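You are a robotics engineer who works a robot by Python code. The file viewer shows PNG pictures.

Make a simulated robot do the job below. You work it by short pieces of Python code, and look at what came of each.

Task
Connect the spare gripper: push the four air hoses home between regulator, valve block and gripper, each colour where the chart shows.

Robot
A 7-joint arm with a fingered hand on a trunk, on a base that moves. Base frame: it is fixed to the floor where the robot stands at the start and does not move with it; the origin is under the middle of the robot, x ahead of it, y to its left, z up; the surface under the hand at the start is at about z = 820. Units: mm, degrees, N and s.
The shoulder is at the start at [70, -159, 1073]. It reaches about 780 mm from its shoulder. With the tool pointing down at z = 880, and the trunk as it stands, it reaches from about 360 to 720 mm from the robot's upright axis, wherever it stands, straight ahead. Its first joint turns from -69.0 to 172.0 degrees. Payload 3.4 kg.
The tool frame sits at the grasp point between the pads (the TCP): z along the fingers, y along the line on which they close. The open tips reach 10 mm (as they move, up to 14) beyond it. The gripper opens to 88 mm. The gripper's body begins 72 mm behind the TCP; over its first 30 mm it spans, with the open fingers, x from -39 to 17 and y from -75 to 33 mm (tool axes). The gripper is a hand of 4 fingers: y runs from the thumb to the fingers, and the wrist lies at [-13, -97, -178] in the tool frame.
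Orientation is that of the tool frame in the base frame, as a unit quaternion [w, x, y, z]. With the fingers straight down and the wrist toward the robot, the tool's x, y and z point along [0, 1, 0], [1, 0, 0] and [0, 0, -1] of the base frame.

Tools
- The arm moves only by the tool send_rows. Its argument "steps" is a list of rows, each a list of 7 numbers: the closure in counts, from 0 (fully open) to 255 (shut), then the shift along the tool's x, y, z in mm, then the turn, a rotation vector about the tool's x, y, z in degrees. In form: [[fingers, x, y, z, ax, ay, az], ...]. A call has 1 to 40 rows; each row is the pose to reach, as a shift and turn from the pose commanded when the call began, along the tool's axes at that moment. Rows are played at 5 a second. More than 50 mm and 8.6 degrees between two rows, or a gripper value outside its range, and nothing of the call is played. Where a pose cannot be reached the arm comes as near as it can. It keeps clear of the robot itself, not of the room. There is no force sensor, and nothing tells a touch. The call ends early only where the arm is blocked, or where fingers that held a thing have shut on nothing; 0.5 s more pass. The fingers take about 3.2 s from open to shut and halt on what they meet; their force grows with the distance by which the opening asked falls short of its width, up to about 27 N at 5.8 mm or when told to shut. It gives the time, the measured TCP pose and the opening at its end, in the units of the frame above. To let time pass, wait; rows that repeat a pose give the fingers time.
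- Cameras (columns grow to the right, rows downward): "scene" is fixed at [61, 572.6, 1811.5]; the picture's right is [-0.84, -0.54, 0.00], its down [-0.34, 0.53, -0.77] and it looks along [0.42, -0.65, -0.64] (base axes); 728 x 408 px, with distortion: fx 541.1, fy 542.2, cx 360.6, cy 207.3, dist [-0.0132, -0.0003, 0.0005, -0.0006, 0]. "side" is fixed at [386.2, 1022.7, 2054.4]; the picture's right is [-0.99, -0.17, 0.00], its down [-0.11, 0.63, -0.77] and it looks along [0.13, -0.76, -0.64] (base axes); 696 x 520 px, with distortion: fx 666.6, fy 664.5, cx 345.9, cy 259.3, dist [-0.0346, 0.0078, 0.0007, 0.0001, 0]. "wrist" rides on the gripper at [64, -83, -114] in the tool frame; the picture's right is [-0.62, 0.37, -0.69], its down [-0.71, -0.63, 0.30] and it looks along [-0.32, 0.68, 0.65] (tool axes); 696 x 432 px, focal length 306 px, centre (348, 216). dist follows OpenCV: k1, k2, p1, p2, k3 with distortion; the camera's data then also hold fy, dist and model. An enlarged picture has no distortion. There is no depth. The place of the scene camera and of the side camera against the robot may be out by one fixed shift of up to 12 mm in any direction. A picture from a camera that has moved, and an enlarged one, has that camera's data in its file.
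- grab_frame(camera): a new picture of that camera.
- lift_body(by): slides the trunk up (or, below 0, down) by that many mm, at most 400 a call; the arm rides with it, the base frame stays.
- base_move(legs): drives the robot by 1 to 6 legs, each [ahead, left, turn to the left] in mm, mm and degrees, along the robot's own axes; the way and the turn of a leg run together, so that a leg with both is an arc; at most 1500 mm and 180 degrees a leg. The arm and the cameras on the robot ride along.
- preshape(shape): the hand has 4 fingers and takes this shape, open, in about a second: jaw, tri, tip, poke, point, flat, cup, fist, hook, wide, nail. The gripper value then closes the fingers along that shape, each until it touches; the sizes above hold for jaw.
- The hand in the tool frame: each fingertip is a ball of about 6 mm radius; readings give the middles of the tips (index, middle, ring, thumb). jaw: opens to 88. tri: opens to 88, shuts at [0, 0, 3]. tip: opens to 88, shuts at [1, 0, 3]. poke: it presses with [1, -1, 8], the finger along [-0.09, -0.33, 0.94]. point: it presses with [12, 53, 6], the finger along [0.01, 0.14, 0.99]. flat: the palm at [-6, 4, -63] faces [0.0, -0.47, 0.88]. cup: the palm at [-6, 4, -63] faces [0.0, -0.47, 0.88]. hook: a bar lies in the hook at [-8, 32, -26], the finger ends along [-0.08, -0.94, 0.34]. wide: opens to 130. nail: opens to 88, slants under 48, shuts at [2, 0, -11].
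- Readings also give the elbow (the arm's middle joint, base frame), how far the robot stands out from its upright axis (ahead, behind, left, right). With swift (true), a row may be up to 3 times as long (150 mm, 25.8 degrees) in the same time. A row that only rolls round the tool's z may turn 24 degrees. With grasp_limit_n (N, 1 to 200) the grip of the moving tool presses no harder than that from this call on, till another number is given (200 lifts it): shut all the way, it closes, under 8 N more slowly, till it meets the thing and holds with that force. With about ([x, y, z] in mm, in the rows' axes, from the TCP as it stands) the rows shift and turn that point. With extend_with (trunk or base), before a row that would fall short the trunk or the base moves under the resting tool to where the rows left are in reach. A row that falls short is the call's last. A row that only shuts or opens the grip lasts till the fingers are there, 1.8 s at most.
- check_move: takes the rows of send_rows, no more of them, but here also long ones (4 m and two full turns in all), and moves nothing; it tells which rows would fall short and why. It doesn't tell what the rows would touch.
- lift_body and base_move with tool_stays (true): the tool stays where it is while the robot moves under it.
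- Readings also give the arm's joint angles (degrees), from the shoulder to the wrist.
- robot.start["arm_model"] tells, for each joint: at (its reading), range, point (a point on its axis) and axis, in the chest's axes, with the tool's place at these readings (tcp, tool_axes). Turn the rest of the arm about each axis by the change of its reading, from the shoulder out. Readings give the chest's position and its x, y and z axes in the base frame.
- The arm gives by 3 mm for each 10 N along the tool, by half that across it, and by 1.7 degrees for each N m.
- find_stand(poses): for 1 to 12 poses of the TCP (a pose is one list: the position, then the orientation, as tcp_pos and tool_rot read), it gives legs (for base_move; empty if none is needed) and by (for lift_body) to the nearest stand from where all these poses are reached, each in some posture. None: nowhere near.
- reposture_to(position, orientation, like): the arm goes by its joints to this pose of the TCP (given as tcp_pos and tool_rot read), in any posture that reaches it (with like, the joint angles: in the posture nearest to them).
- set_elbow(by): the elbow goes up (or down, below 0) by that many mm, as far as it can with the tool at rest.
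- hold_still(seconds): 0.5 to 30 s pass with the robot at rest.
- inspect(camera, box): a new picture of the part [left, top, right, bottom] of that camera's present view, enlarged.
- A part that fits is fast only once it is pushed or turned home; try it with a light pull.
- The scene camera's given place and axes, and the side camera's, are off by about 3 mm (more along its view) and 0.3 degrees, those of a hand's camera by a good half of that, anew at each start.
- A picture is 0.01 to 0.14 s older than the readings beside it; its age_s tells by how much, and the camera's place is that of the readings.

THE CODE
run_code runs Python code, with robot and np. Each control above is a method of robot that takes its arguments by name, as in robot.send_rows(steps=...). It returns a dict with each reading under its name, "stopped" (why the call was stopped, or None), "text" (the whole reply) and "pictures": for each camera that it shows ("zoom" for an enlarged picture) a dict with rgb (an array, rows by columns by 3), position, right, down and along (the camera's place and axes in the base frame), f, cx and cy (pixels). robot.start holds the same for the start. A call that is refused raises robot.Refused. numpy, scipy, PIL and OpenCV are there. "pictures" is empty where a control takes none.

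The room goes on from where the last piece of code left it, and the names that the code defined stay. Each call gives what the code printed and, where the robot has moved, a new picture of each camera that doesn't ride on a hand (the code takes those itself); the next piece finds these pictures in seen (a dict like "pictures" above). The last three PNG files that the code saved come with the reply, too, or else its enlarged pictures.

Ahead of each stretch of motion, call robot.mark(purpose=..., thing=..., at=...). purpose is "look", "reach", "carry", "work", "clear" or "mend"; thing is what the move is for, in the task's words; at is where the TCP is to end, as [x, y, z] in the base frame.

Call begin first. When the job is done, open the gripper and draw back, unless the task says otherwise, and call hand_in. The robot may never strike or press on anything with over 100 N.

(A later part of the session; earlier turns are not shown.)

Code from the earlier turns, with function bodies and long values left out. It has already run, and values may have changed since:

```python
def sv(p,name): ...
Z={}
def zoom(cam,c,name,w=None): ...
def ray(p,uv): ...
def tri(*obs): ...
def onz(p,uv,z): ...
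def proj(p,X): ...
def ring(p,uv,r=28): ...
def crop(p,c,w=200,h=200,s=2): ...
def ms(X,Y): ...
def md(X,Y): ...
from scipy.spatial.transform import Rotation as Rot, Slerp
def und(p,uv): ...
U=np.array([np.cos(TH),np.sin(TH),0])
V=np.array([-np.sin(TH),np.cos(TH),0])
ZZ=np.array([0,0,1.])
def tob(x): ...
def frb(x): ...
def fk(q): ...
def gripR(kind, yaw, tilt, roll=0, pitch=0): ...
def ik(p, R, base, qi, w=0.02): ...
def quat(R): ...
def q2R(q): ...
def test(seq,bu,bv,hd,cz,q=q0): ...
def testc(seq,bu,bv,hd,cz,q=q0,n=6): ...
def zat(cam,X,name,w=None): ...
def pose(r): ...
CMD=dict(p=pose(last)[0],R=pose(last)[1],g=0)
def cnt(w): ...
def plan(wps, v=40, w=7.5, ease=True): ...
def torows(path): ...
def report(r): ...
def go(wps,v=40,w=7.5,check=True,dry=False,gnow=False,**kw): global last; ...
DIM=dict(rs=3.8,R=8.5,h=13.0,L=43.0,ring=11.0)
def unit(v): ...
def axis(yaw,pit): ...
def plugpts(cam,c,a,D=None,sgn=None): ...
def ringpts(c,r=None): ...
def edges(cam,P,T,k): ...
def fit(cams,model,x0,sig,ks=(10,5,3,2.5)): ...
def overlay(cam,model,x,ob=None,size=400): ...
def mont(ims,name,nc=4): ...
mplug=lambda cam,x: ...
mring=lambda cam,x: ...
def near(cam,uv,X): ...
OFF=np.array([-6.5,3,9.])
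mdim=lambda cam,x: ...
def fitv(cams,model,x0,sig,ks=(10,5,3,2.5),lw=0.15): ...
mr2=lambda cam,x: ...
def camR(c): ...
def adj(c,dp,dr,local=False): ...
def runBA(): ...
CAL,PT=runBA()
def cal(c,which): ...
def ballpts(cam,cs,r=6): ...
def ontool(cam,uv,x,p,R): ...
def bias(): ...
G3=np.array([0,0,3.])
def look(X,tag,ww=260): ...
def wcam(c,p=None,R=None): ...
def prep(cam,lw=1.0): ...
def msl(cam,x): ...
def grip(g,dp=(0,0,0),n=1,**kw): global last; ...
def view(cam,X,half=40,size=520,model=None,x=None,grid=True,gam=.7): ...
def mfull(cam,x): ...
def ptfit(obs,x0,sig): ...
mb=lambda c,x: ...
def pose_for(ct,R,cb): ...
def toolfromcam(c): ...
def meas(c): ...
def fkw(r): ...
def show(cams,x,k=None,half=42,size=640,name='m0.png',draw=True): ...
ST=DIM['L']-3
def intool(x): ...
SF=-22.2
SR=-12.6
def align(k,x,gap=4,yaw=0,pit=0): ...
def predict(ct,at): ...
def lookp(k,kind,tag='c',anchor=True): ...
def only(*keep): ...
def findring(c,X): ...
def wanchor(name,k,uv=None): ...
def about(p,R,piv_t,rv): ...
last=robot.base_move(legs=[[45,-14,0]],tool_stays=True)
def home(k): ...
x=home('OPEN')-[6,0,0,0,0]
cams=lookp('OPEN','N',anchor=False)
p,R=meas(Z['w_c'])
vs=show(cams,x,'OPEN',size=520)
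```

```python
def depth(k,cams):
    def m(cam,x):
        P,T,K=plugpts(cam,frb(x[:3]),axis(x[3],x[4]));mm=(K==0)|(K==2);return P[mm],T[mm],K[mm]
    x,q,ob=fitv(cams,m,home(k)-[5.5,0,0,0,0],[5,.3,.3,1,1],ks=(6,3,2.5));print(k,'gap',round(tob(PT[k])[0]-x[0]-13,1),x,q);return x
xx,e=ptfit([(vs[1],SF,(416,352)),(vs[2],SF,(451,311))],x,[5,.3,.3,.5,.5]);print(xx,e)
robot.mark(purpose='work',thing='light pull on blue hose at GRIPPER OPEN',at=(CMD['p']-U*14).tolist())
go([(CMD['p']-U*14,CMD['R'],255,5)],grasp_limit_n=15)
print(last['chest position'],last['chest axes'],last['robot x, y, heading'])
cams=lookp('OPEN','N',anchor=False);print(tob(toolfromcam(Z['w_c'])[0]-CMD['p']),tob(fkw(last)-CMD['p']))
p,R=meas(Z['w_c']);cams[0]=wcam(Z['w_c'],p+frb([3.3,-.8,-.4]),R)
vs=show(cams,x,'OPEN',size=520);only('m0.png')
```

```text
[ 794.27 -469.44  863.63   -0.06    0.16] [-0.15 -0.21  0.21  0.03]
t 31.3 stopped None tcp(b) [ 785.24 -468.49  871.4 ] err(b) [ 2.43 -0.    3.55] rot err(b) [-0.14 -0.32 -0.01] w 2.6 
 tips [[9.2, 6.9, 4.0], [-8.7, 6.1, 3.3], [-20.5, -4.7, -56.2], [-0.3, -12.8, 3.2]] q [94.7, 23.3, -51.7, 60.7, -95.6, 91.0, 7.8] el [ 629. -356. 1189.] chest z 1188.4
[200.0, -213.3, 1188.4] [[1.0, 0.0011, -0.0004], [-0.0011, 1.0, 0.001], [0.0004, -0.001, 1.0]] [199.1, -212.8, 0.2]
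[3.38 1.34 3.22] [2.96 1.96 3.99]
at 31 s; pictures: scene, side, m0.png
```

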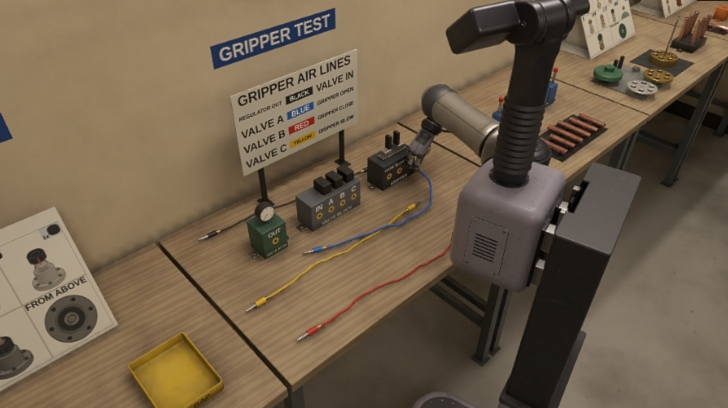

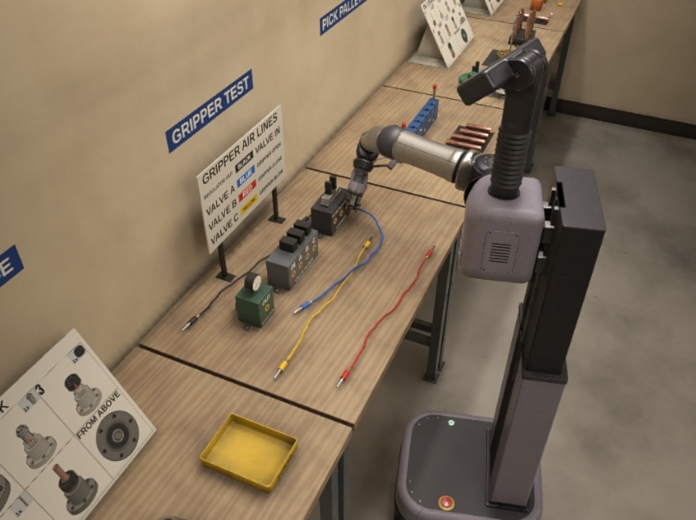

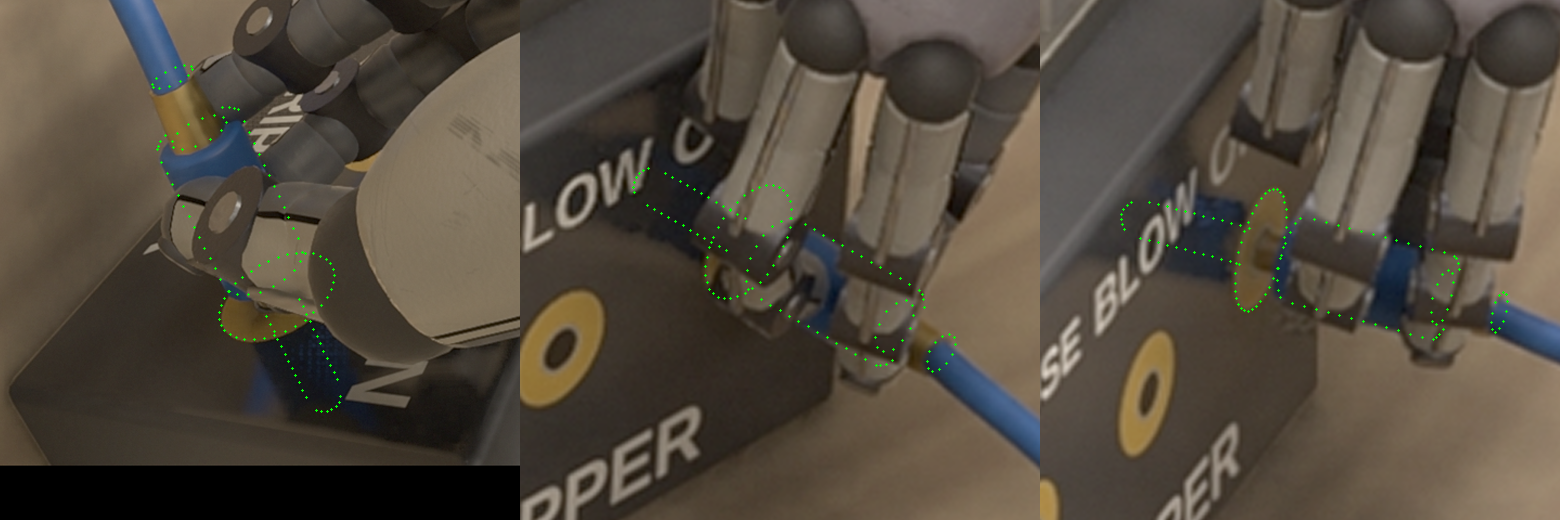

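```python
def plug_on_table(x0,tag='t',cams=('scene','side'),ks=(8,4,2.5)):
    X=frb(x0[:3]);cs=[]
    for c in cams:
        n={'scene':'s_','side':'d_'}[c]+tag;zat(c,X-OFF*.7,n);cs.append(cal(Z[n],n))
    x,q,ob=fitv(cs,msl,x0,[5,5,.05,3,.05],ks=ks);print(x,q)
    return x,cs
xy,cs=plug_on_table(np.array([698.2,-355.9,826,-89,-1]));show(cs,xy,name='m1.png',size=400)
assert np.linalg.norm(xy[:2]-[698.2,-355.9])<6
def grasp_pose(kind,x,tilt=6,ahead=3.5,roll=0,z=826.7):
    R=gripR(kind,x[3],tilt,roll);G=frb([x[0],x[1],z])-ahead*axis(x[3],0);return G-R@G3,R
pg,Rg=grasp_pose('N',xy,roll=1)
robot.mark(purpose='clear',thing='blue hose at GRIPPER OPEN',at=(CMD['p']+ZZ*30).tolist())
grip(cnt(30))
robot.mark(purpose='reach',thing='yellow hose, gripper end',at=pg.tolist())
go([(CMD['p']+ZZ*28-U*6,CMD['R'],cnt(30),16),(frb([722,-395,897]),gripR('N',-50,8),cnt(30)),(pg+ZZ*24,Rg,cnt(30))],w=8.2)
cams=look(frb(xy[:3])+[0,0,8],'a',ww=200);cams[0]=wcam(Z['w_a']);print(tob(toolfromcam(Z['w_a'])[0]-CMD['p']))
xw,q,ob=fitv(cams[:1],msl,xy,[3,3,3,1,.1],ks=(14,8,4,2.5),lw=.5);print(xw,q);show(cams,xw,size=500)
c2=look(PT['OPEN']-U*20,'c');xd=depth('OPEN',c2[1:]);show(c2[1:],xd,'OPEN',name='m2.png',size=500);only('m0.png','m1.png','m2.png')
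```

```text
[ 698.52 -355.94  825.97  -88.81   -1.03] (82, 82)
t 32.8 stopped None tcp(b) [ 782.77 -468.51  868.8 ] err(b) [-0.05 -0.02  0.95] rot err(b) [-0.08 -0.07  0.  ] w 30.9 
 tips [[7.8, 20.8, 3.5], [-6.2, 21.0, 3.0], [-20.6, -5.4, -46.9], [0.3, -22.2, 1.4]] q [94.4, 23.3, -51.6, 60.9, -95.8, 90.9, 7.7] el [ 628. -356. 1190.] chest z 1189.3
t 37.0 stopped None tcp(b) [ 699.39 -351.58  852.7 ] err(b) [ 1.    0.55 -0.98] rot err(b) [0.06 0.15 0.12] w 30.8 
 tips [[7.8, 20.8, 3.5], [-6.2, 21.0, 3.0], [-20.6, -5.4, -46.9], [0.3, -22.2, 1.4]] q [115.5, -7.1, -28.7, 129.2, -18.7, 49.9, 31.1] el [ 604. -206. 1290.] chest z 1188.9
[ 0.35 -0.75 -1.28]
[ 698.56 -356.19  826.12  -89.47   -1.04] (30, 30)
OPEN gap 5.3 [ 794.61 -468.39  864.64  -10.51   -7.64] (81, 82)
at 37 s; pictures: scene, side, m1.png, m0.png, m2.png
```

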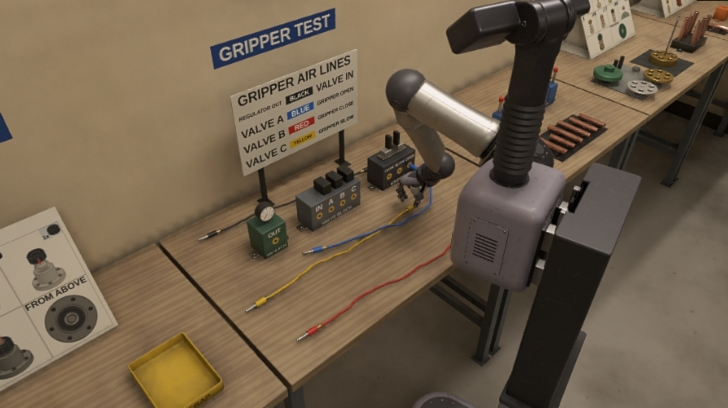

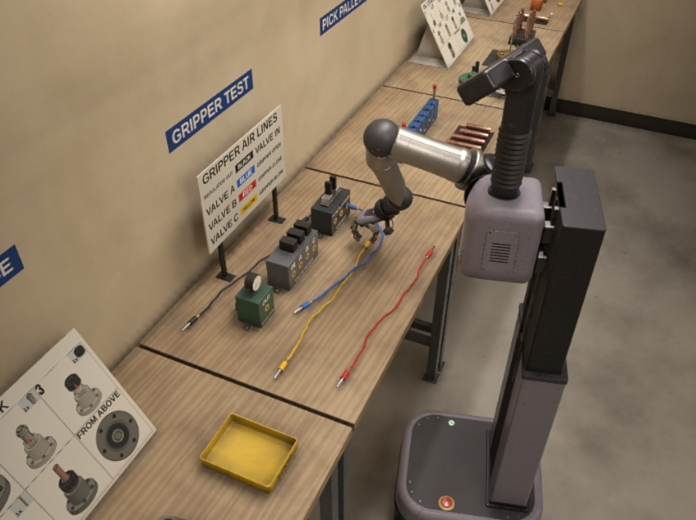

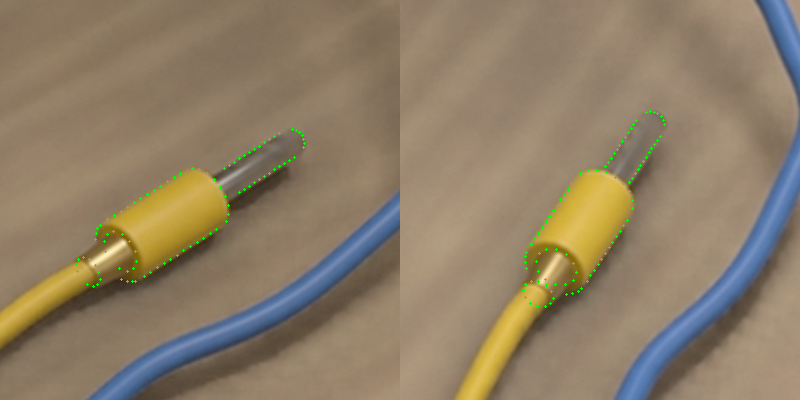

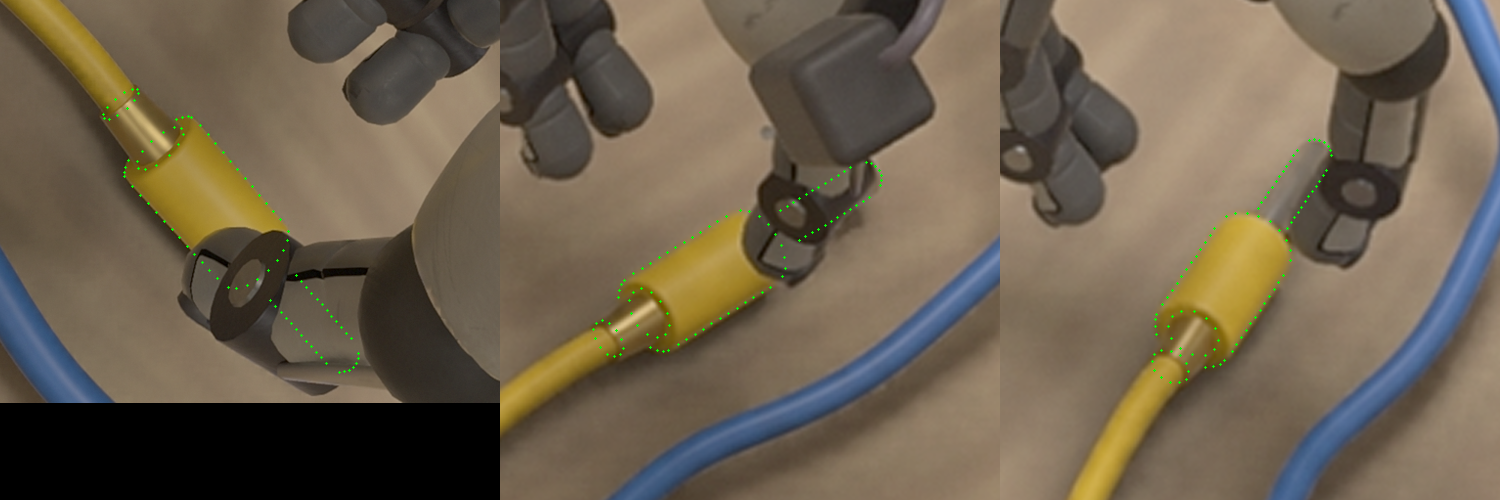

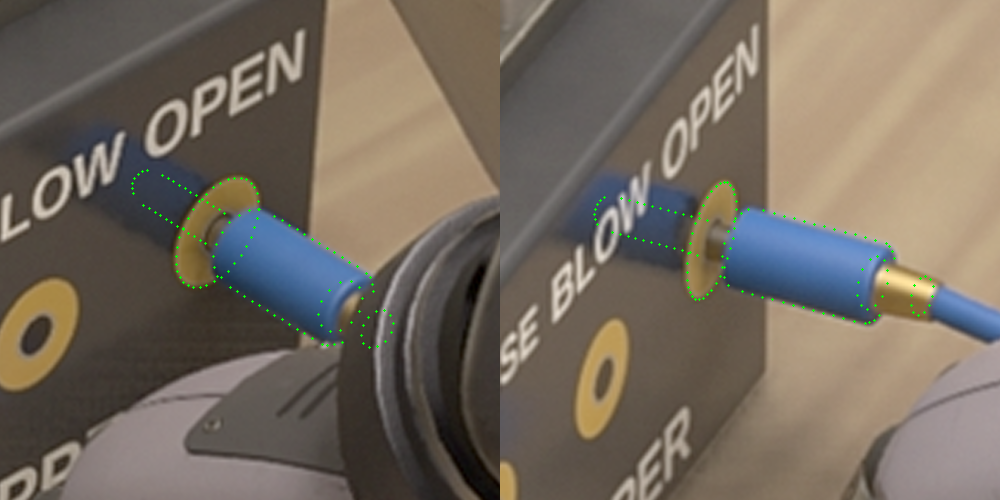

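```python
go([(pg,Rg,cnt(30),8)])
grip(255,grasp_limit_n=12)
cams=look(frb(xy[:3])+[0,0,8],'b',ww=200);only('w_b.png')
```

```text
t 38.1 stopped None tcp(b) [ 699.24 -351.41  830.7 ] err(b) [0.85 0.71 1.02] rot err(b) [0.05 0.14 0.03] w 31.0 
 tips [[7.8, 20.8, 3.5], [-6.2, 21.0, 3.0], [-20.6, -5.4, -46.9], [0.3, -22.2, 1.4]] q [110.9, -6.4, -27.7, 126.2, -16.0, 51.2, 30.1] el [ 609. -204. 1267.] chest z 1188.9
t 40.2 stopped None tcp(b) [ 699.72 -351.29  831.1 ] err(b) [1.34 0.84 1.42] rot err(b) [ 0.08 -0.02  0.04] w 7.4 
 tips [[7.7, 8.5, 4.4], [-7.9, 8.6, 2.9], [-20.2, -5.9, -50.7], [0.2, -11.8, 2.0]] q [111.0, -6.3, -27.7, 126.2, -15.9, 51.3, 30.1] el [ 611. -211. 1266.] chest z 1188.9
at 40 s; pictures: scene, side, w_b.png
```

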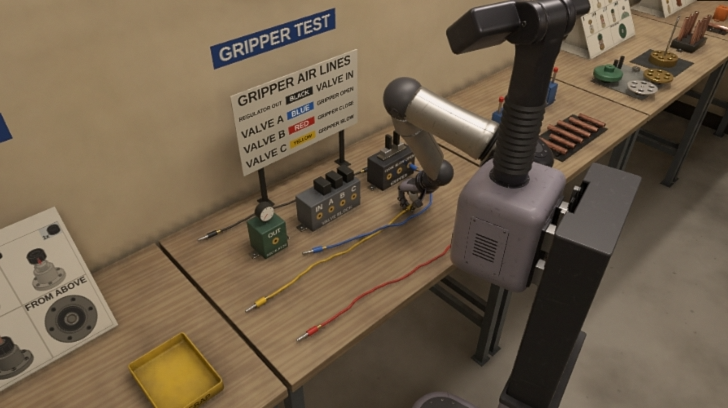

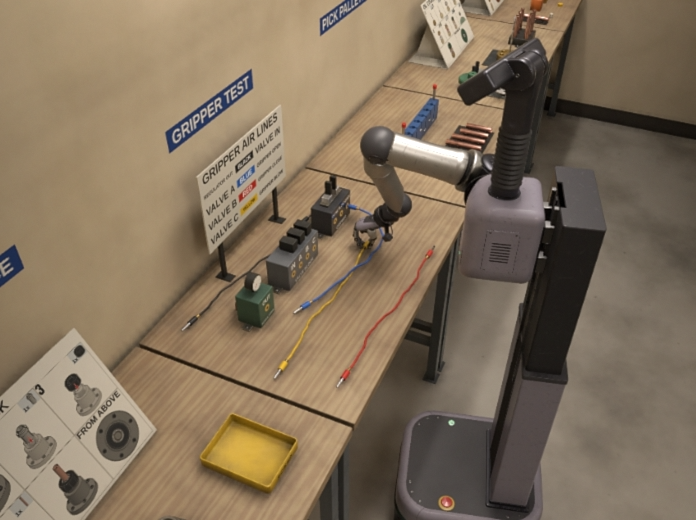

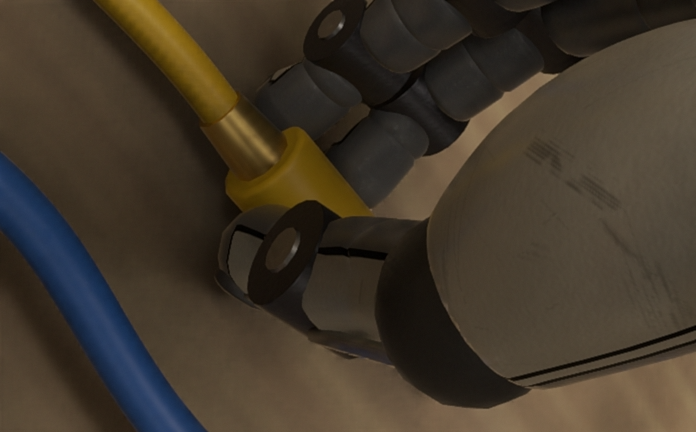

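```python
ct=np.array([-6.6,-2.9,6.4]);at=unit([-.98,-.18,.08])
Ri=gripR('N',9,6,0);pi_=PT['BLOW']-U*8-Ri@(ct+at*DIM['L'])
robot.mark(purpose='carry',thing='yellow hose to GRIPPER BLOW',at=pi_.tolist())
r=go([(CMD['p']+ZZ*16,CMD['R'],255,8),(frb([715,-378,867]),gripR('N',-55,6,0),255),(pi_,Ri,255)],w=8.2)
def lookp(k,kind,tag='c',anchor=True):
    cams=look(PT[k]-U*28,tag);zoom('wrist',(340,305) if kind=='N' else (275,230),'w_'+tag,w=250)
    print('cam err',tob(toolfromcam(Z['w_'+tag])[0]-CMD['p']),'fk err',tob(fkw(last)-CMD['p']),'chest',last['chest position'])
    cams[0]=wanchor('w_'+tag,k) if anchor else wcam(Z['w_'+tag],*meas(Z['w_'+tag]));return cams
cams=lookp('BLOW','N');x=predict(ct,at);print(x);vs=show(cams,x,'BLOW',size=520);only('m0.png')
```

```text
t 43.8 stopped None tcp(b) [ 755.3 -421.5  867.5] err(b) [ 1.48  1.22 -0.95] rot err(b) [0.25 0.2  0.03] w 7.3 
 tips [[8.2, 10.5, 3.6], [-7.0, 7.4, 2.4], [-21.2, -3.8, -55.0], [1.3, -11.6, 3.9]] q [97.7, 13.7, -51.9, 74.7, -96.5, 89.6, 9.8] el [ 636. -309. 1210.] chest z 1189.7
cam err [ 1.44  0.4  -1.34] fk err [1.06 1.65 0.65] chest [200.3, -214.0, 1189.7]
ring BLOW offset(b) [-3.86 -0.27  1.16] (36, 36)
[ 761.42 -424.45  862.77   -1.38    1.31]
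at 45 s; pictures: scene, side, m0.png
```

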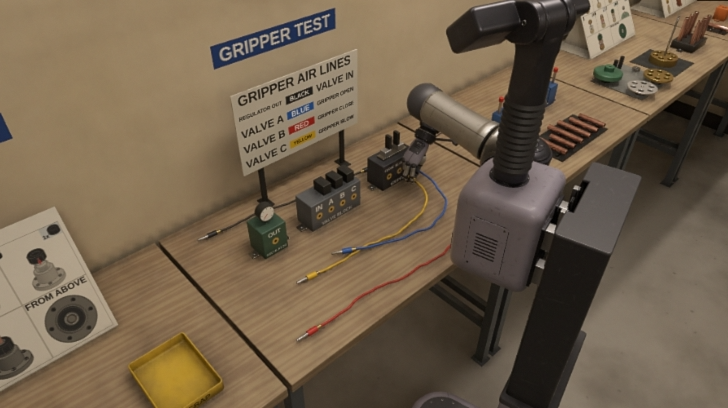

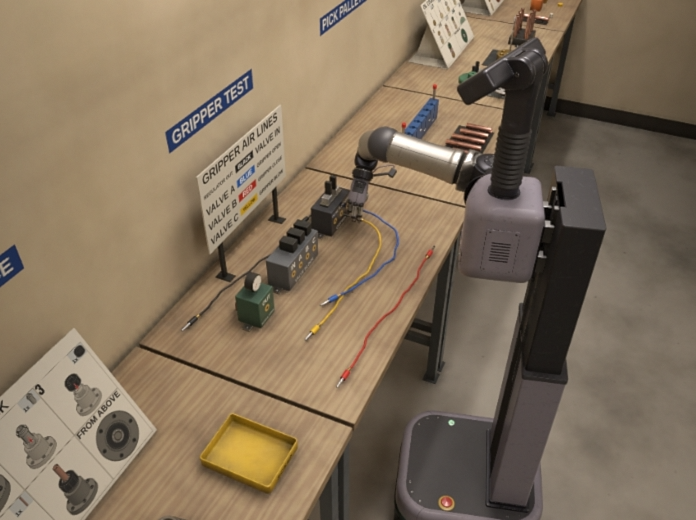

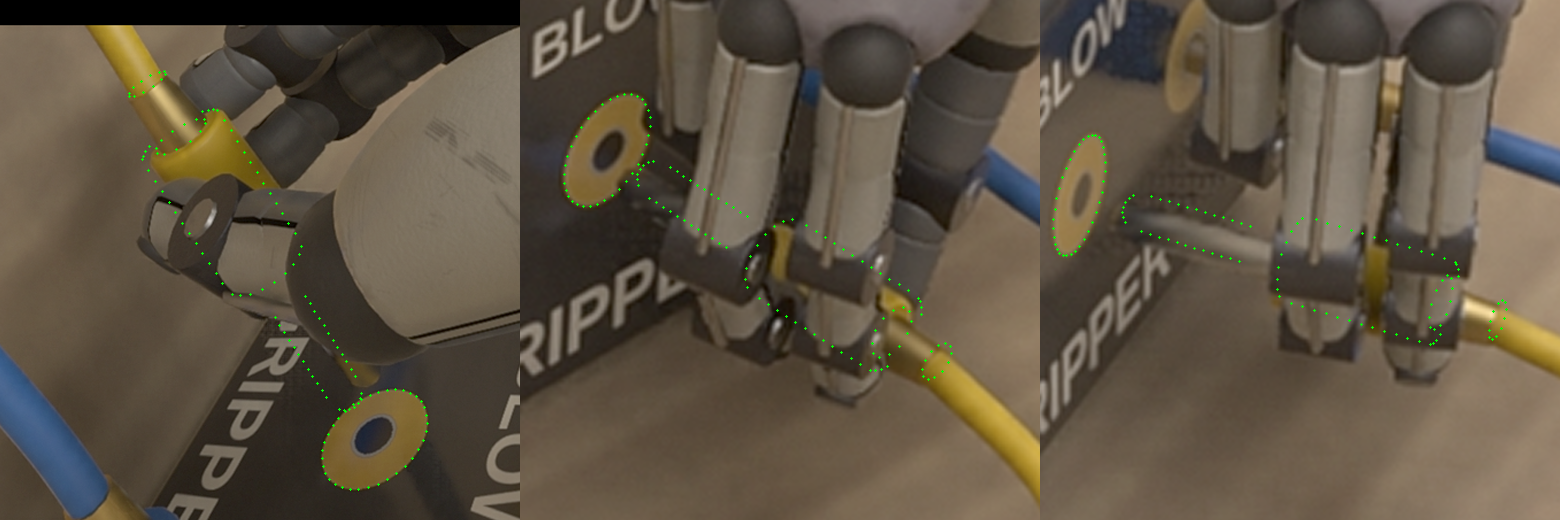

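```python
x,e=ptfit([(vs[0],SF,(152,91)),(vs[0],SR,(184,138)),(vs[0],ST,(362,370)),(vs[1],SF,(415,360)),(vs[2],ST,(92,219)),(vs[2],SF,(460,322))],x,[20,20,20,50,50]);print(x,e)
ct,at=intool(x);_=show(cams,x,'BLOW',size=600,half=40)
```

```text
[ 761.25 -423.14  863.23    2.82    3.05] [-0.8  -0.41 -0.16 -0.38 -0.18 -0.1  -0.09 -0.11 -0.15 -0.18 -0.97 -0.59]
tool c [-6.68 -1.58  5.95] a [-0.99 -0.11  0.05] tip(b) [ 804.73 -421.    865.55]
at 45 s; pictures: m0.png
```

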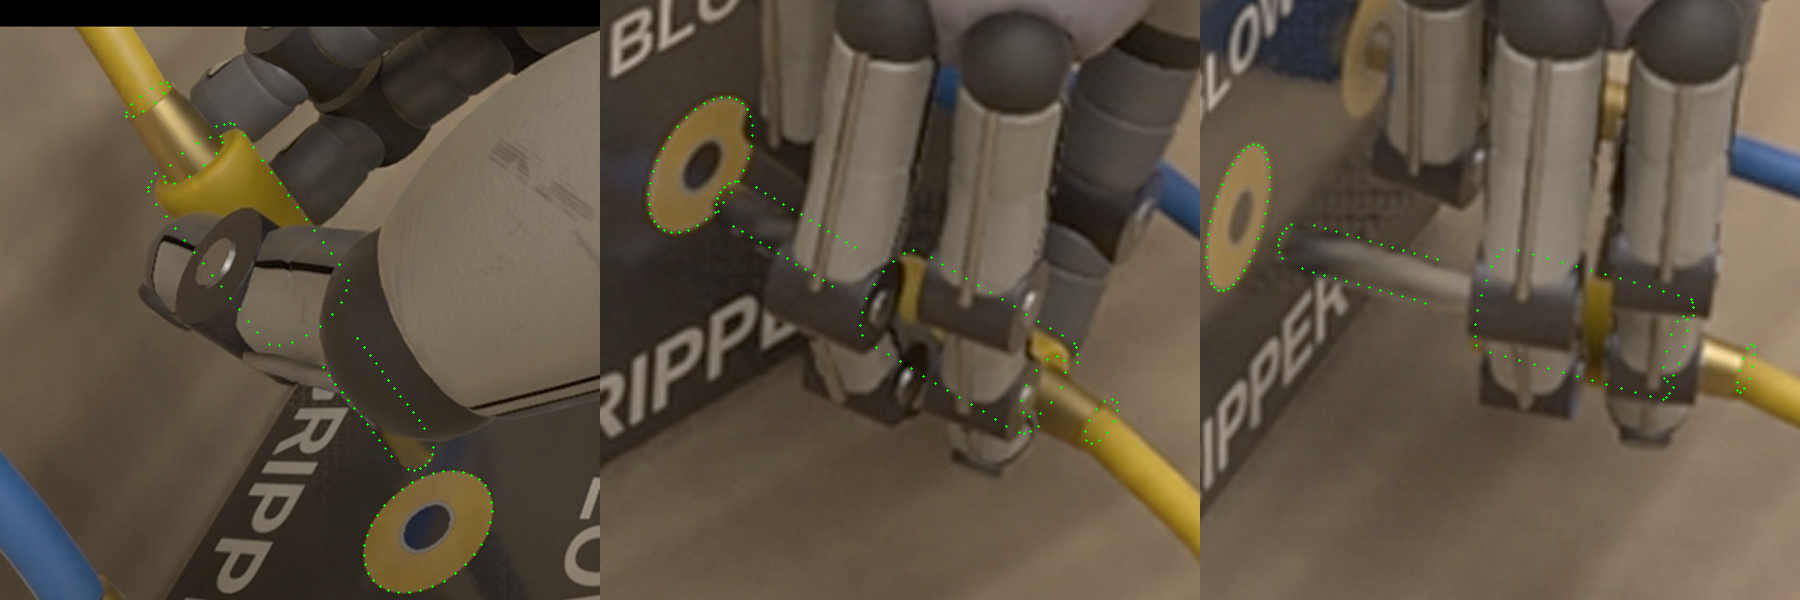

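```python
def push(k,x,thing,yaw=0.5,pit=1.5,tilt=3,over=6.8):
    p,R=align(k,x,3,yaw,pit);ct=CMD['R'].T@(frb(x[:3])-CMD['p'])
    p2,R2=about(p+U*(3+24.9+over),R,ct,[0,-tilt,0])
    robot.mark(purpose='work',thing=thing,at=(p2-U*over).tolist())
    global last
    path=plan([(p,R,255,4)],w=3)+[(p+U*s,R,255) for s in (2,5,10,15,20)]
    sl=Slerp([0,1],Rot.from_matrix([R,R2]));pa=p+U*20
    path+=[(pa+(p2-pa)*s,sl(s).as_matrix(),255) for s in (.3,.55,.8,1)]
    rows=torows(path);c=robot.check_move(steps=rows)
    if not c['text'].startswith('every row is in reach'): print(c['text']);raise RuntimeError
    last=robot.send_rows(steps=rows);CMD.update(p=p2,R=R2);report(last)
push('BLOW',x,'push yellow hose home in GRIPPER BLOW',pit=2)
cams=lookp('BLOW','N',anchor=False);vs=show(cams,home('BLOW')-[5.7,0,0,0,0],'BLOW',size=520);only('m0.png')
```

```text
t 47.9 stopped None tcp(b) [ 787.35 -425.59  868.8 ] err(b) [-6.2  -0.44  1.58] rot err(b) [ 0.22  0.61 -0.08] w 7.0 
 tips [[8.8, 10.9, 4.1], [-5.4, 9.2, 3.3], [-21.2, -3.8, -55.0], [2.6, -10.7, 2.3]] q [95.2, 16.9, -50.8, 64.4, -94.7, 88.9, 17.2] el [ 632. -322. 1196.] chest z 1189.1
cam err [-6.54  0.33  1.05] fk err [-6.33  1.45  1.41] chest [197.1, -212.3, 1189.1]
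at 48 s; pictures: scene, side, m0.png
```

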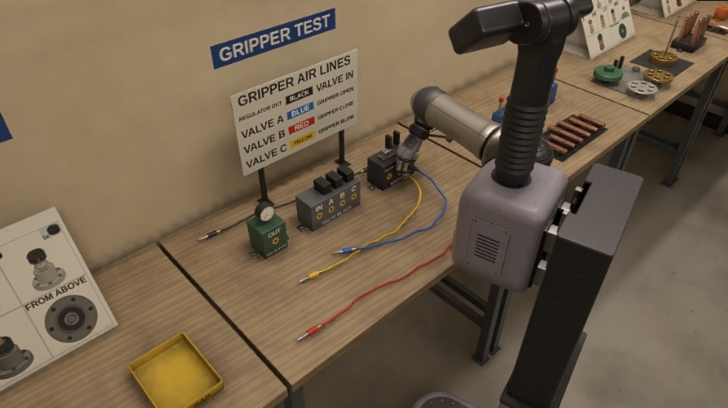

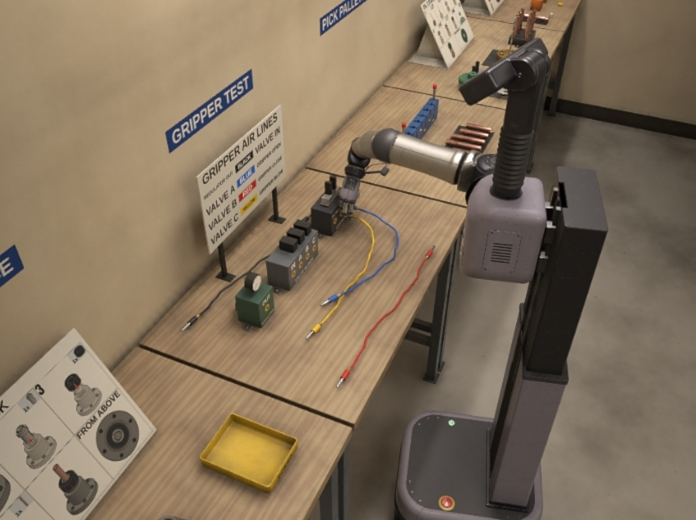

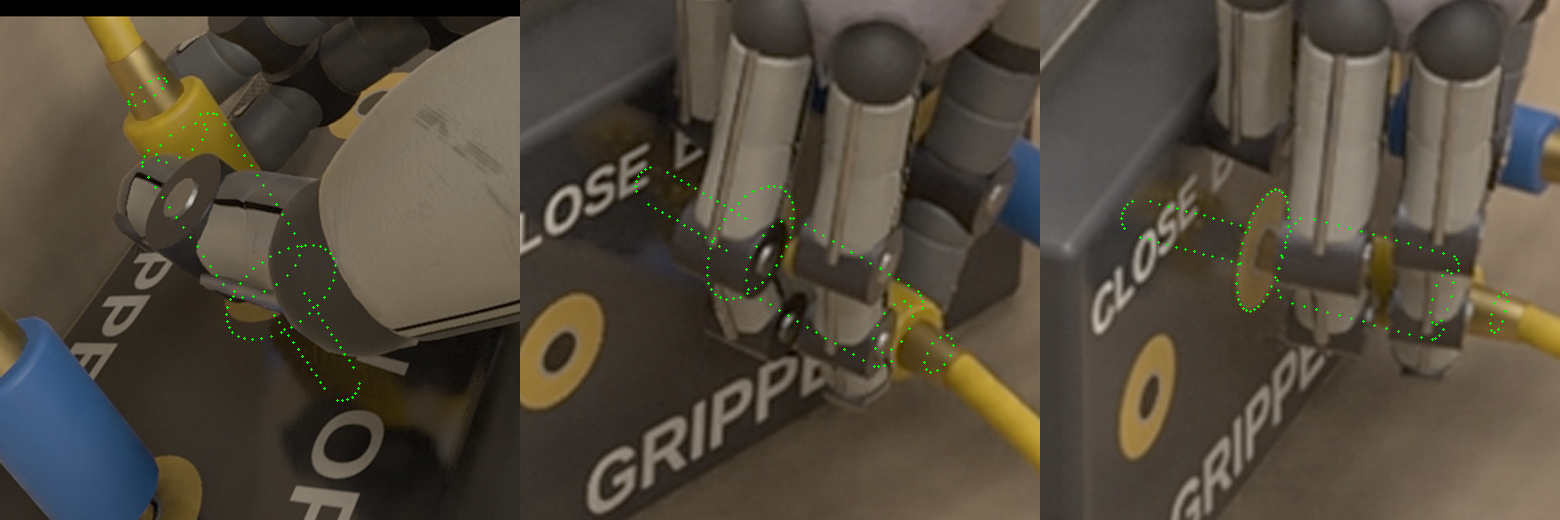

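```python
xx,e=ptfit([(vs[1],SF,(435,364)),(vs[2],SF,(481,321))],home('BLOW')-[8,0,0,0,0],[5,.3,.3,.8,.8]);print(xx,e)
zoom('wrist',(320,300),'w_d',w=340);p,R=meas(Z['w_d'])
for t in last['fingertips']: print(tob(p+R@np.array(t)))
for t in ([-28,22,-32],[-28,15,-32],[-28,0,-40]): print('ring',tob(p+R@np.array(t)))
only('w_d.png');sv(Z['d_c'],'d_c.png');sv(Z['s_c'],'s_c.png')
```

```text
[ 789.58 -425.42  863.72   -0.22    0.14] [ 0.1   0.22 -0.12 -0.27]
[ 777.77 -415.33  863.35]
[ 791.85 -415.4   865.96]
[ 801.54 -427.4   925.79]
[ 786.15 -436.1   865.91]
ring [ 808.16 -400.64  903.86]
ring [ 808.97 -407.59  903.86]
ring [ 809.7  -422.61  911.78]
at 48 s; pictures: w_d.png, d_c.png, s_c.png
```

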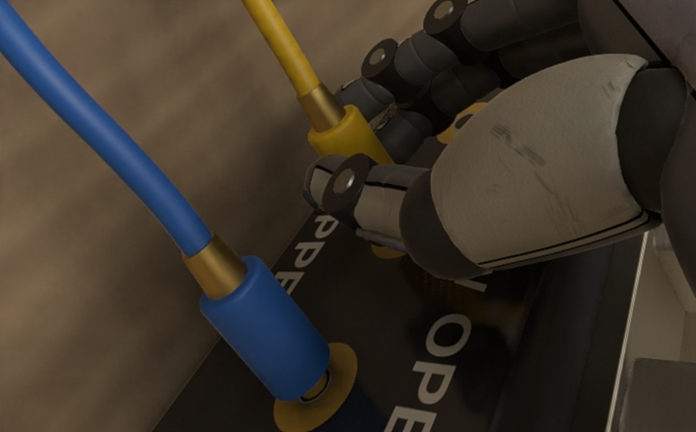

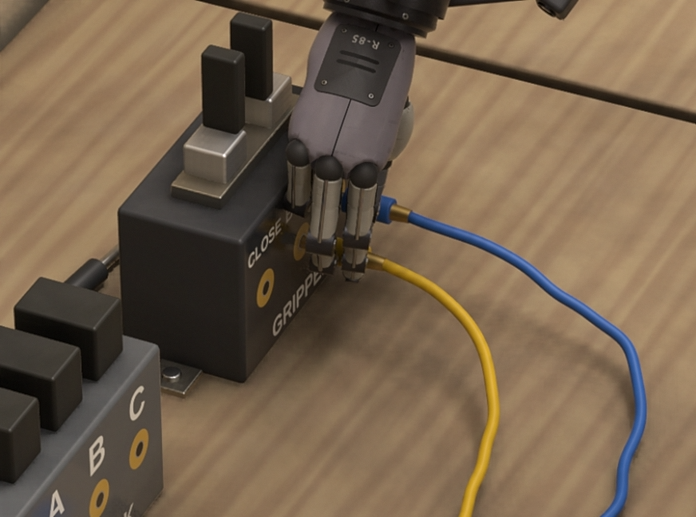

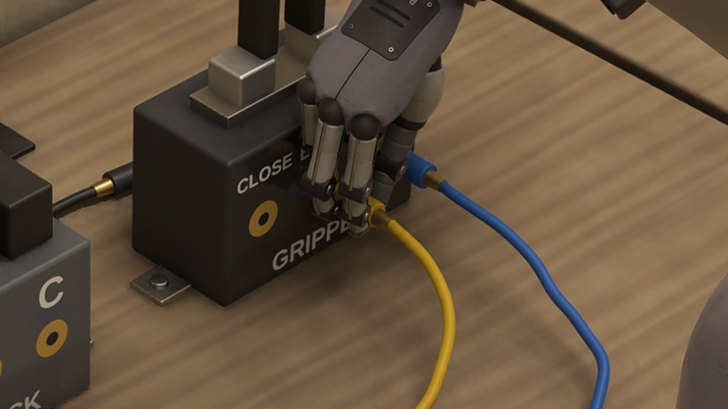

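```python
def play(path,**kw):
    global last
    rows=torows(path);c=robot.check_move(steps=rows)
    if not c['text'].startswith('every row is in reach'): print(c['text']);raise RuntimeError
    last=robot.send_rows(steps=rows,**kw);CMD.update(p=path[-1][0],R=path[-1][1],g=path[-1][2]);report(last)
    if last['stopped']: print(last['text'])
robot.mark(purpose='work',thing='push yellow hose home in GRIPPER BLOW',at=(CMD['p']-U*13).tolist())
p,R=CMD['p'],CMD['R'];R2=gripR('N',2,9,0);p2=p-U*24-ZZ*1.5
play([(p-U*8,R,cnt(22)),(p-U*9,R,cnt(22)),(p-U*10,R,cnt(22)),(p-U*14,R,cnt(22)),(p-U*20-ZZ,R2,cnt(22)),(p2,R2,cnt(22))])
grip(255,grasp_limit_n=18)
cams=lookp('BLOW','N',anchor=False);vs=show(cams,xx,'BLOW',size=520);only('m0.png')
```

```text
t 49.6 stopped None tcp(b) [ 772.25 -424.34  865.6 ] err(b) [ 2.71  0.82 -0.12] rot err(b) [0.26 0.04 0.33] w 22.0 
 tips [[6.9, 17.5, 2.5], [-7.6, 17.2, 2.9], [-21.2, -5.2, -47.2], [-0.5, -18.8, 3.0]] q [98.4, 14.9, -50.5, 75.2, -91.8, 86.2, 12.1] el [ 633. -313. 1211.] chest z 1189.1
t 51.7 stopped None tcp(b) [ 768.86 -423.98  865.3 ] err(b) [-0.69  1.18 -0.42] rot err(b) [0.26 0.15 0.22] w 1.3 
 tips [[7.9, 4.1, 4.0], [-8.9, 8.0, 2.6], [-21.1, -5.9, -50.9], [0.3, -10.1, 2.5]] q [98.4, 14.8, -50.5, 75.4, -91.9, 86.2, 12.1] el [ 635. -314. 1208.] chest z 1189.1
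cam err [ 0.93  1.09 -0.93] fk err [ 0.5   1.7  -0.08] chest [199.8, -213.9, 1189.1]
at 52 s; pictures: scene, side, m0.png
```

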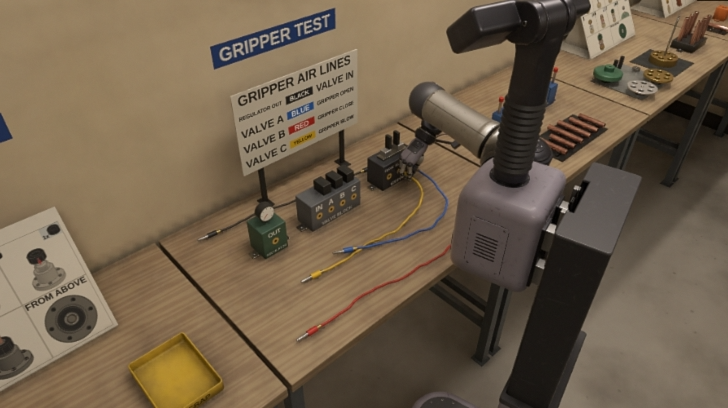

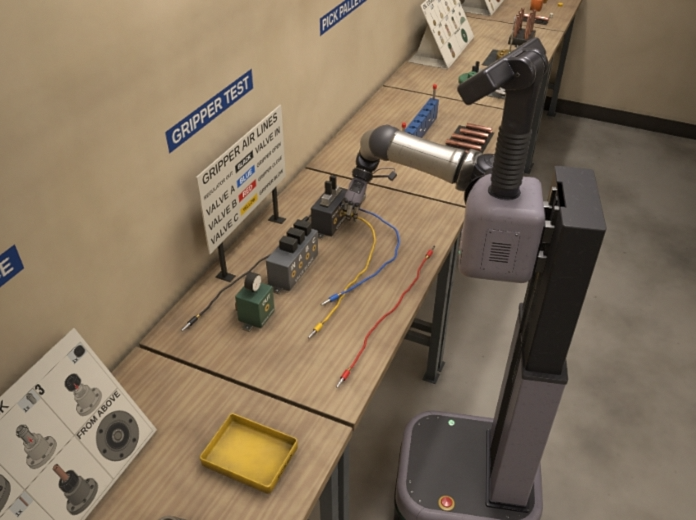

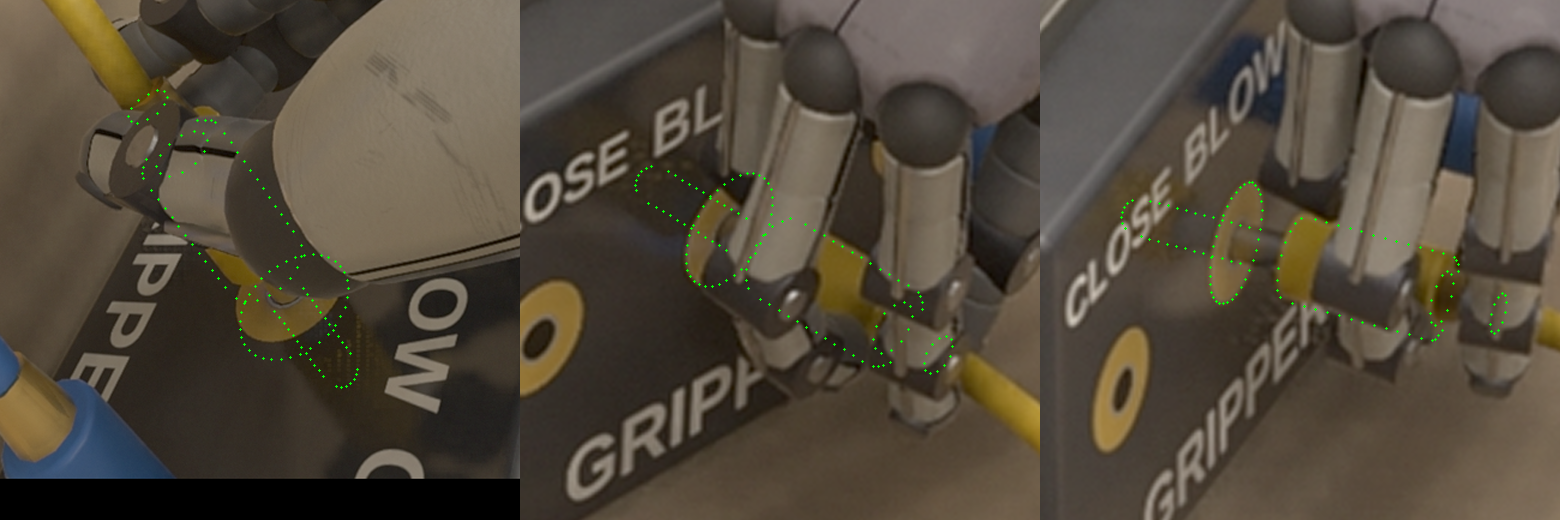

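```python
go([(CMD['p']+U*17,CMD['R'],255,5)])
cams=lookp('BLOW','N',anchor=False);vs=show(cams,home('BLOW')-[5.7,0,0,0,0],'BLOW',size=520);only('m0.png')
```

```text
t 53.3 stopped None tcp(b) [ 781.45 -424.33  865.4 ] err(b) [-5.1   0.82 -0.32] rot err(b) [0.22 0.27 0.45] w 0.6 
 tips [[7.4, 3.2, 3.6], [-8.9, 8.0, 2.6], [-21.0, -3.5, -54.6], [2.4, -8.1, 3.3]] q [97.0, 15.9, -50.2, 70.4, -92.0, 86.4, 15.5] el [ 632. -320. 1204.] chest z 1190.1
cam err [-5.03  0.86 -0.67] fk err [-3.1   3.6   1.14] chest [199.2, -211.6, 1190.1]
at 53 s; pictures: scene, side, m0.png
```

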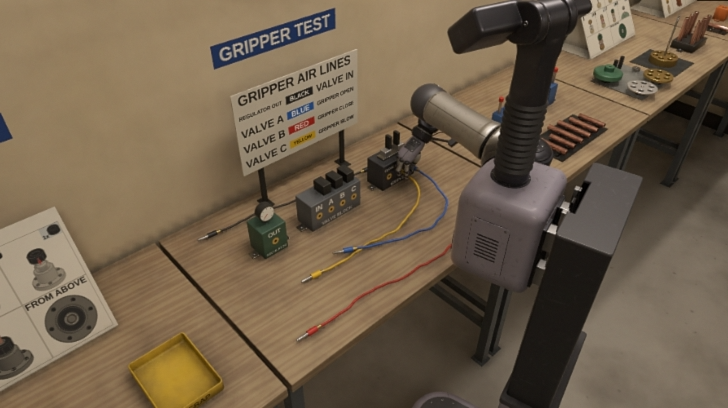

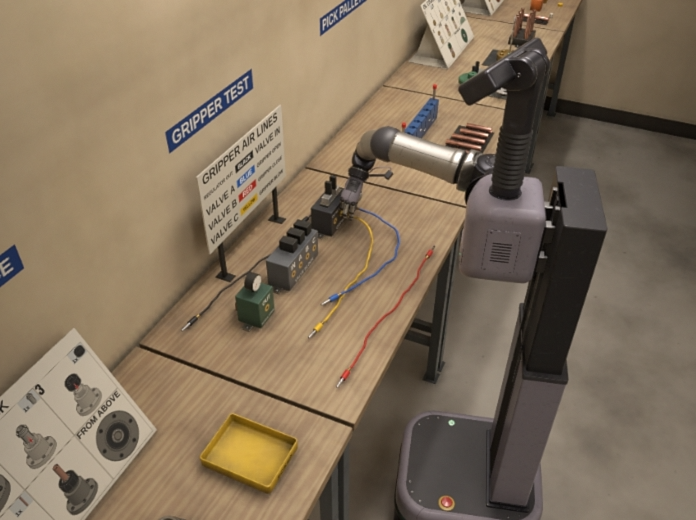

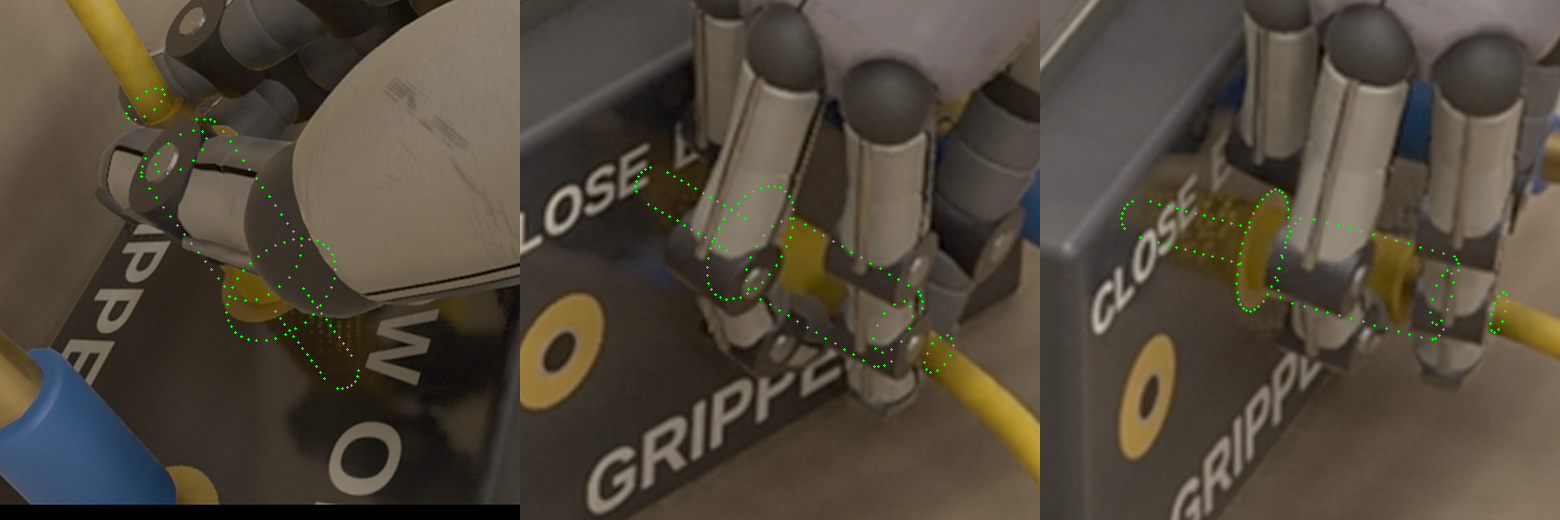

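```python
p,R=CMD['p'],CMD['R']
robot.mark(purpose='work',thing='light pull on yellow hose at GRIPPER BLOW',at=(p-U*8).tolist())
play([(p+U*s,R,255) for s in (2,2,-3,-7,-10)])
cams=lookp('BLOW','N',anchor=False);vs=show(cams,home('BLOW'),'BLOW',size=520);only('m0.png')
```

```text
t 54.8 stopped None tcp(b) [ 781.3  -423.75  864.2 ] err(b) [ 4.75  1.41 -1.52] rot err(b) [ 0.17 -0.09  0.32] w 0.0 
 tips [[5.1, 2.7, 4.2], [-8.4, 8.1, 3.2], [-21.0, -3.5, -54.6], [-0.3, -8.8, 3.5]] q [97.8, 15.3, -50.4, 73.0, -91.7, 86.2, 13.6] el [ 634. -318. 1207.] chest z 1190.1
cam err [ 3.18  1.49 -1.47] fk err [2.06 2.22 0.42] chest [200.6, -213.5, 1190.1]
at 55 s; pictures: scene, side, m0.png
```

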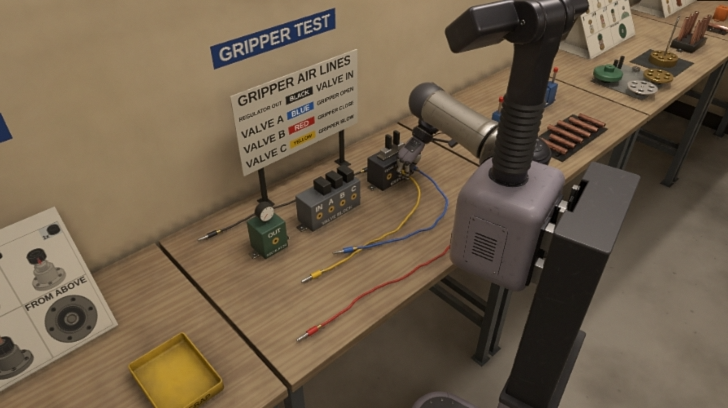

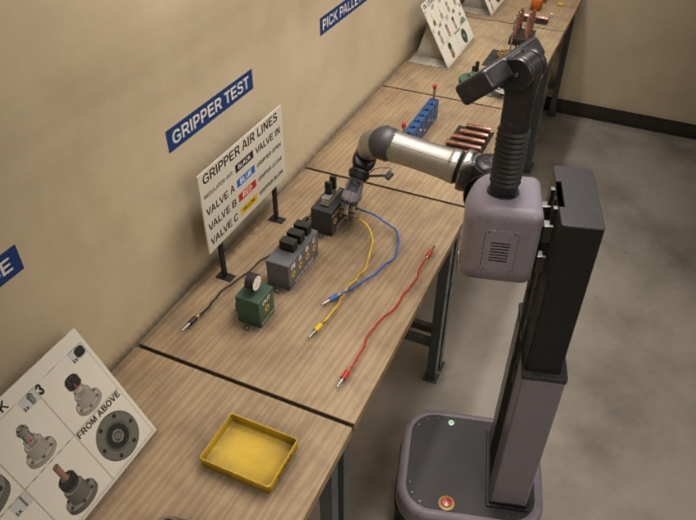

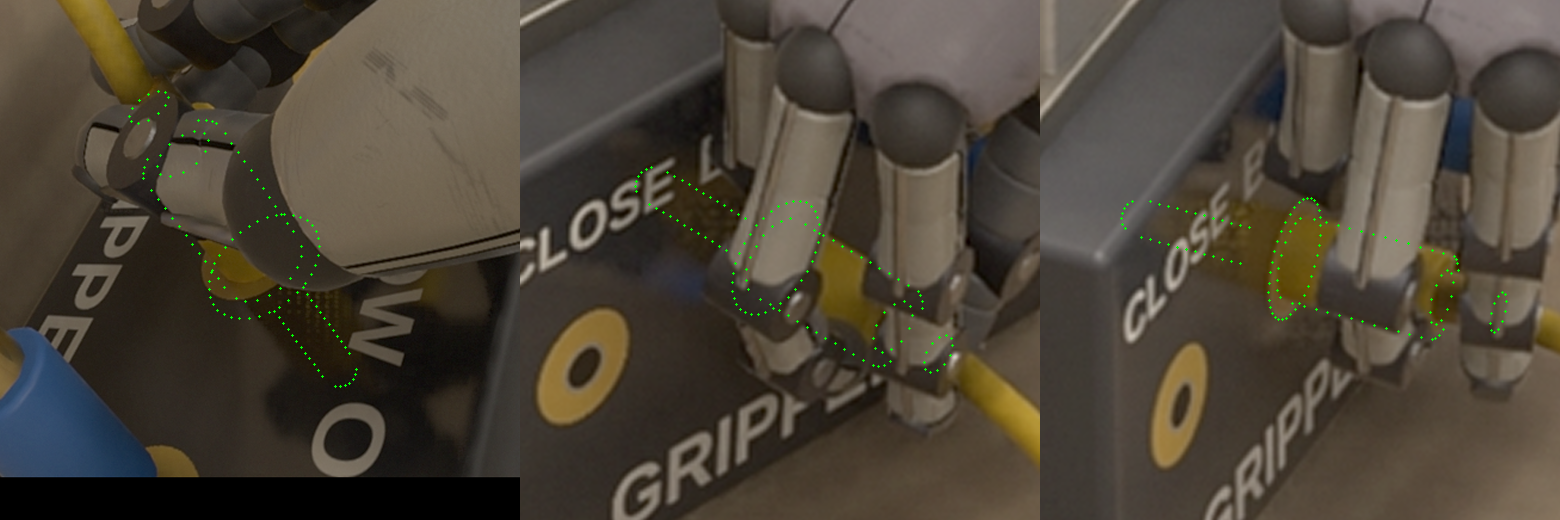

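```python
def shoulder_pose(k,uc,kind='N',roll=0,tilt=9):
    R=gripR(kind,2 if kind=='N' else -2,tilt,roll);b=tob(PT[k])
    G=frb([uc-19.6,b[1]+0.3,862.8]) if kind=='N' else frb([uc-19.6,b[1]-0.3,862.8])+POFF
    return G-R@G3,R
pb,Rb=shoulder_pose('OPEN',794.3,roll=7);print(tob(pb))
robot.mark(purpose='mend',thing='push blue hose home in GRIPPER OPEN',at=(pb+U*6).tolist())
grip(cnt(22))
p,R=CMD['p'],CMD['R'];g=cnt(22)
go([(p+ZZ*21,R,g,12),(p+ZZ*25-V*22,Rb,g,18),(pb+ZZ*21,Rb,g,18),(pb,Rb,g,9)])
grip(255,grasp_limit_n=18)
cams=lookp('OPEN','N',anchor=False);vs=show(cams,home('OPEN')-[5.7,0,0,0,0],'OPEN',size=520);only('m0.png')
```

```text
[ 774.24 -469.57  865.74]
t 55.9 stopped None tcp(b) [ 776.99 -424.66  865.3 ] err(b) [ 0.44  0.5  -0.42] rot err(b) [0.15 0.02 0.32] w 24.1 
 tips [[6.3, 17.2, 3.3], [-6.8, 16.7, 3.2], [-20.8, -5.6, -47.5], [0.1, -17.6, 2.2]] q [97.8, 15.3, -50.4, 73.2, -91.8, 86.3, 13.6] el [ 634. -318. 1207.] chest z 1190.3
t 57.9 stopped None tcp(b) [ 773.34 -469.61  865.6 ] err(b) [-0.9  -0.04 -0.14] rot err(b) [-0.27  0.11  0.36] w 24.6 
 tips [[6.3, 17.2, 3.3], [-6.8, 16.7, 3.2], [-20.8, -5.6, -47.5], [0.1, -17.6, 2.2]] q [92.4, 27.9, -48.8, 57.7, -93.4, 94.6, 16.9] el [ 620. -376. 1180.] chest z 1190.3
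t 60.4 stopped None tcp(b) [ 773.97 -469.24  864.8 ] err(b) [-0.28  0.33 -0.94] rot err(b) [-0.25  0.01  0.25] w 3.4 
 tips [[8.6, 4.2, 4.7], [-8.1, 8.8, 2.3], [-21.2, -6.0, -52.5], [-0.2, -8.6, 1.8]] q [92.5, 27.8, -48.7, 57.9, -93.3, 94.5, 16.8] el [ 620. -372. 1182.] chest z 1190.3
cam err [-0.35  0.65 -0.82] fk err [0.71 2.94 1.33] chest [200.6, -212.8, 1190.3]
at 61 s; pictures: scene, side, m0.png
```

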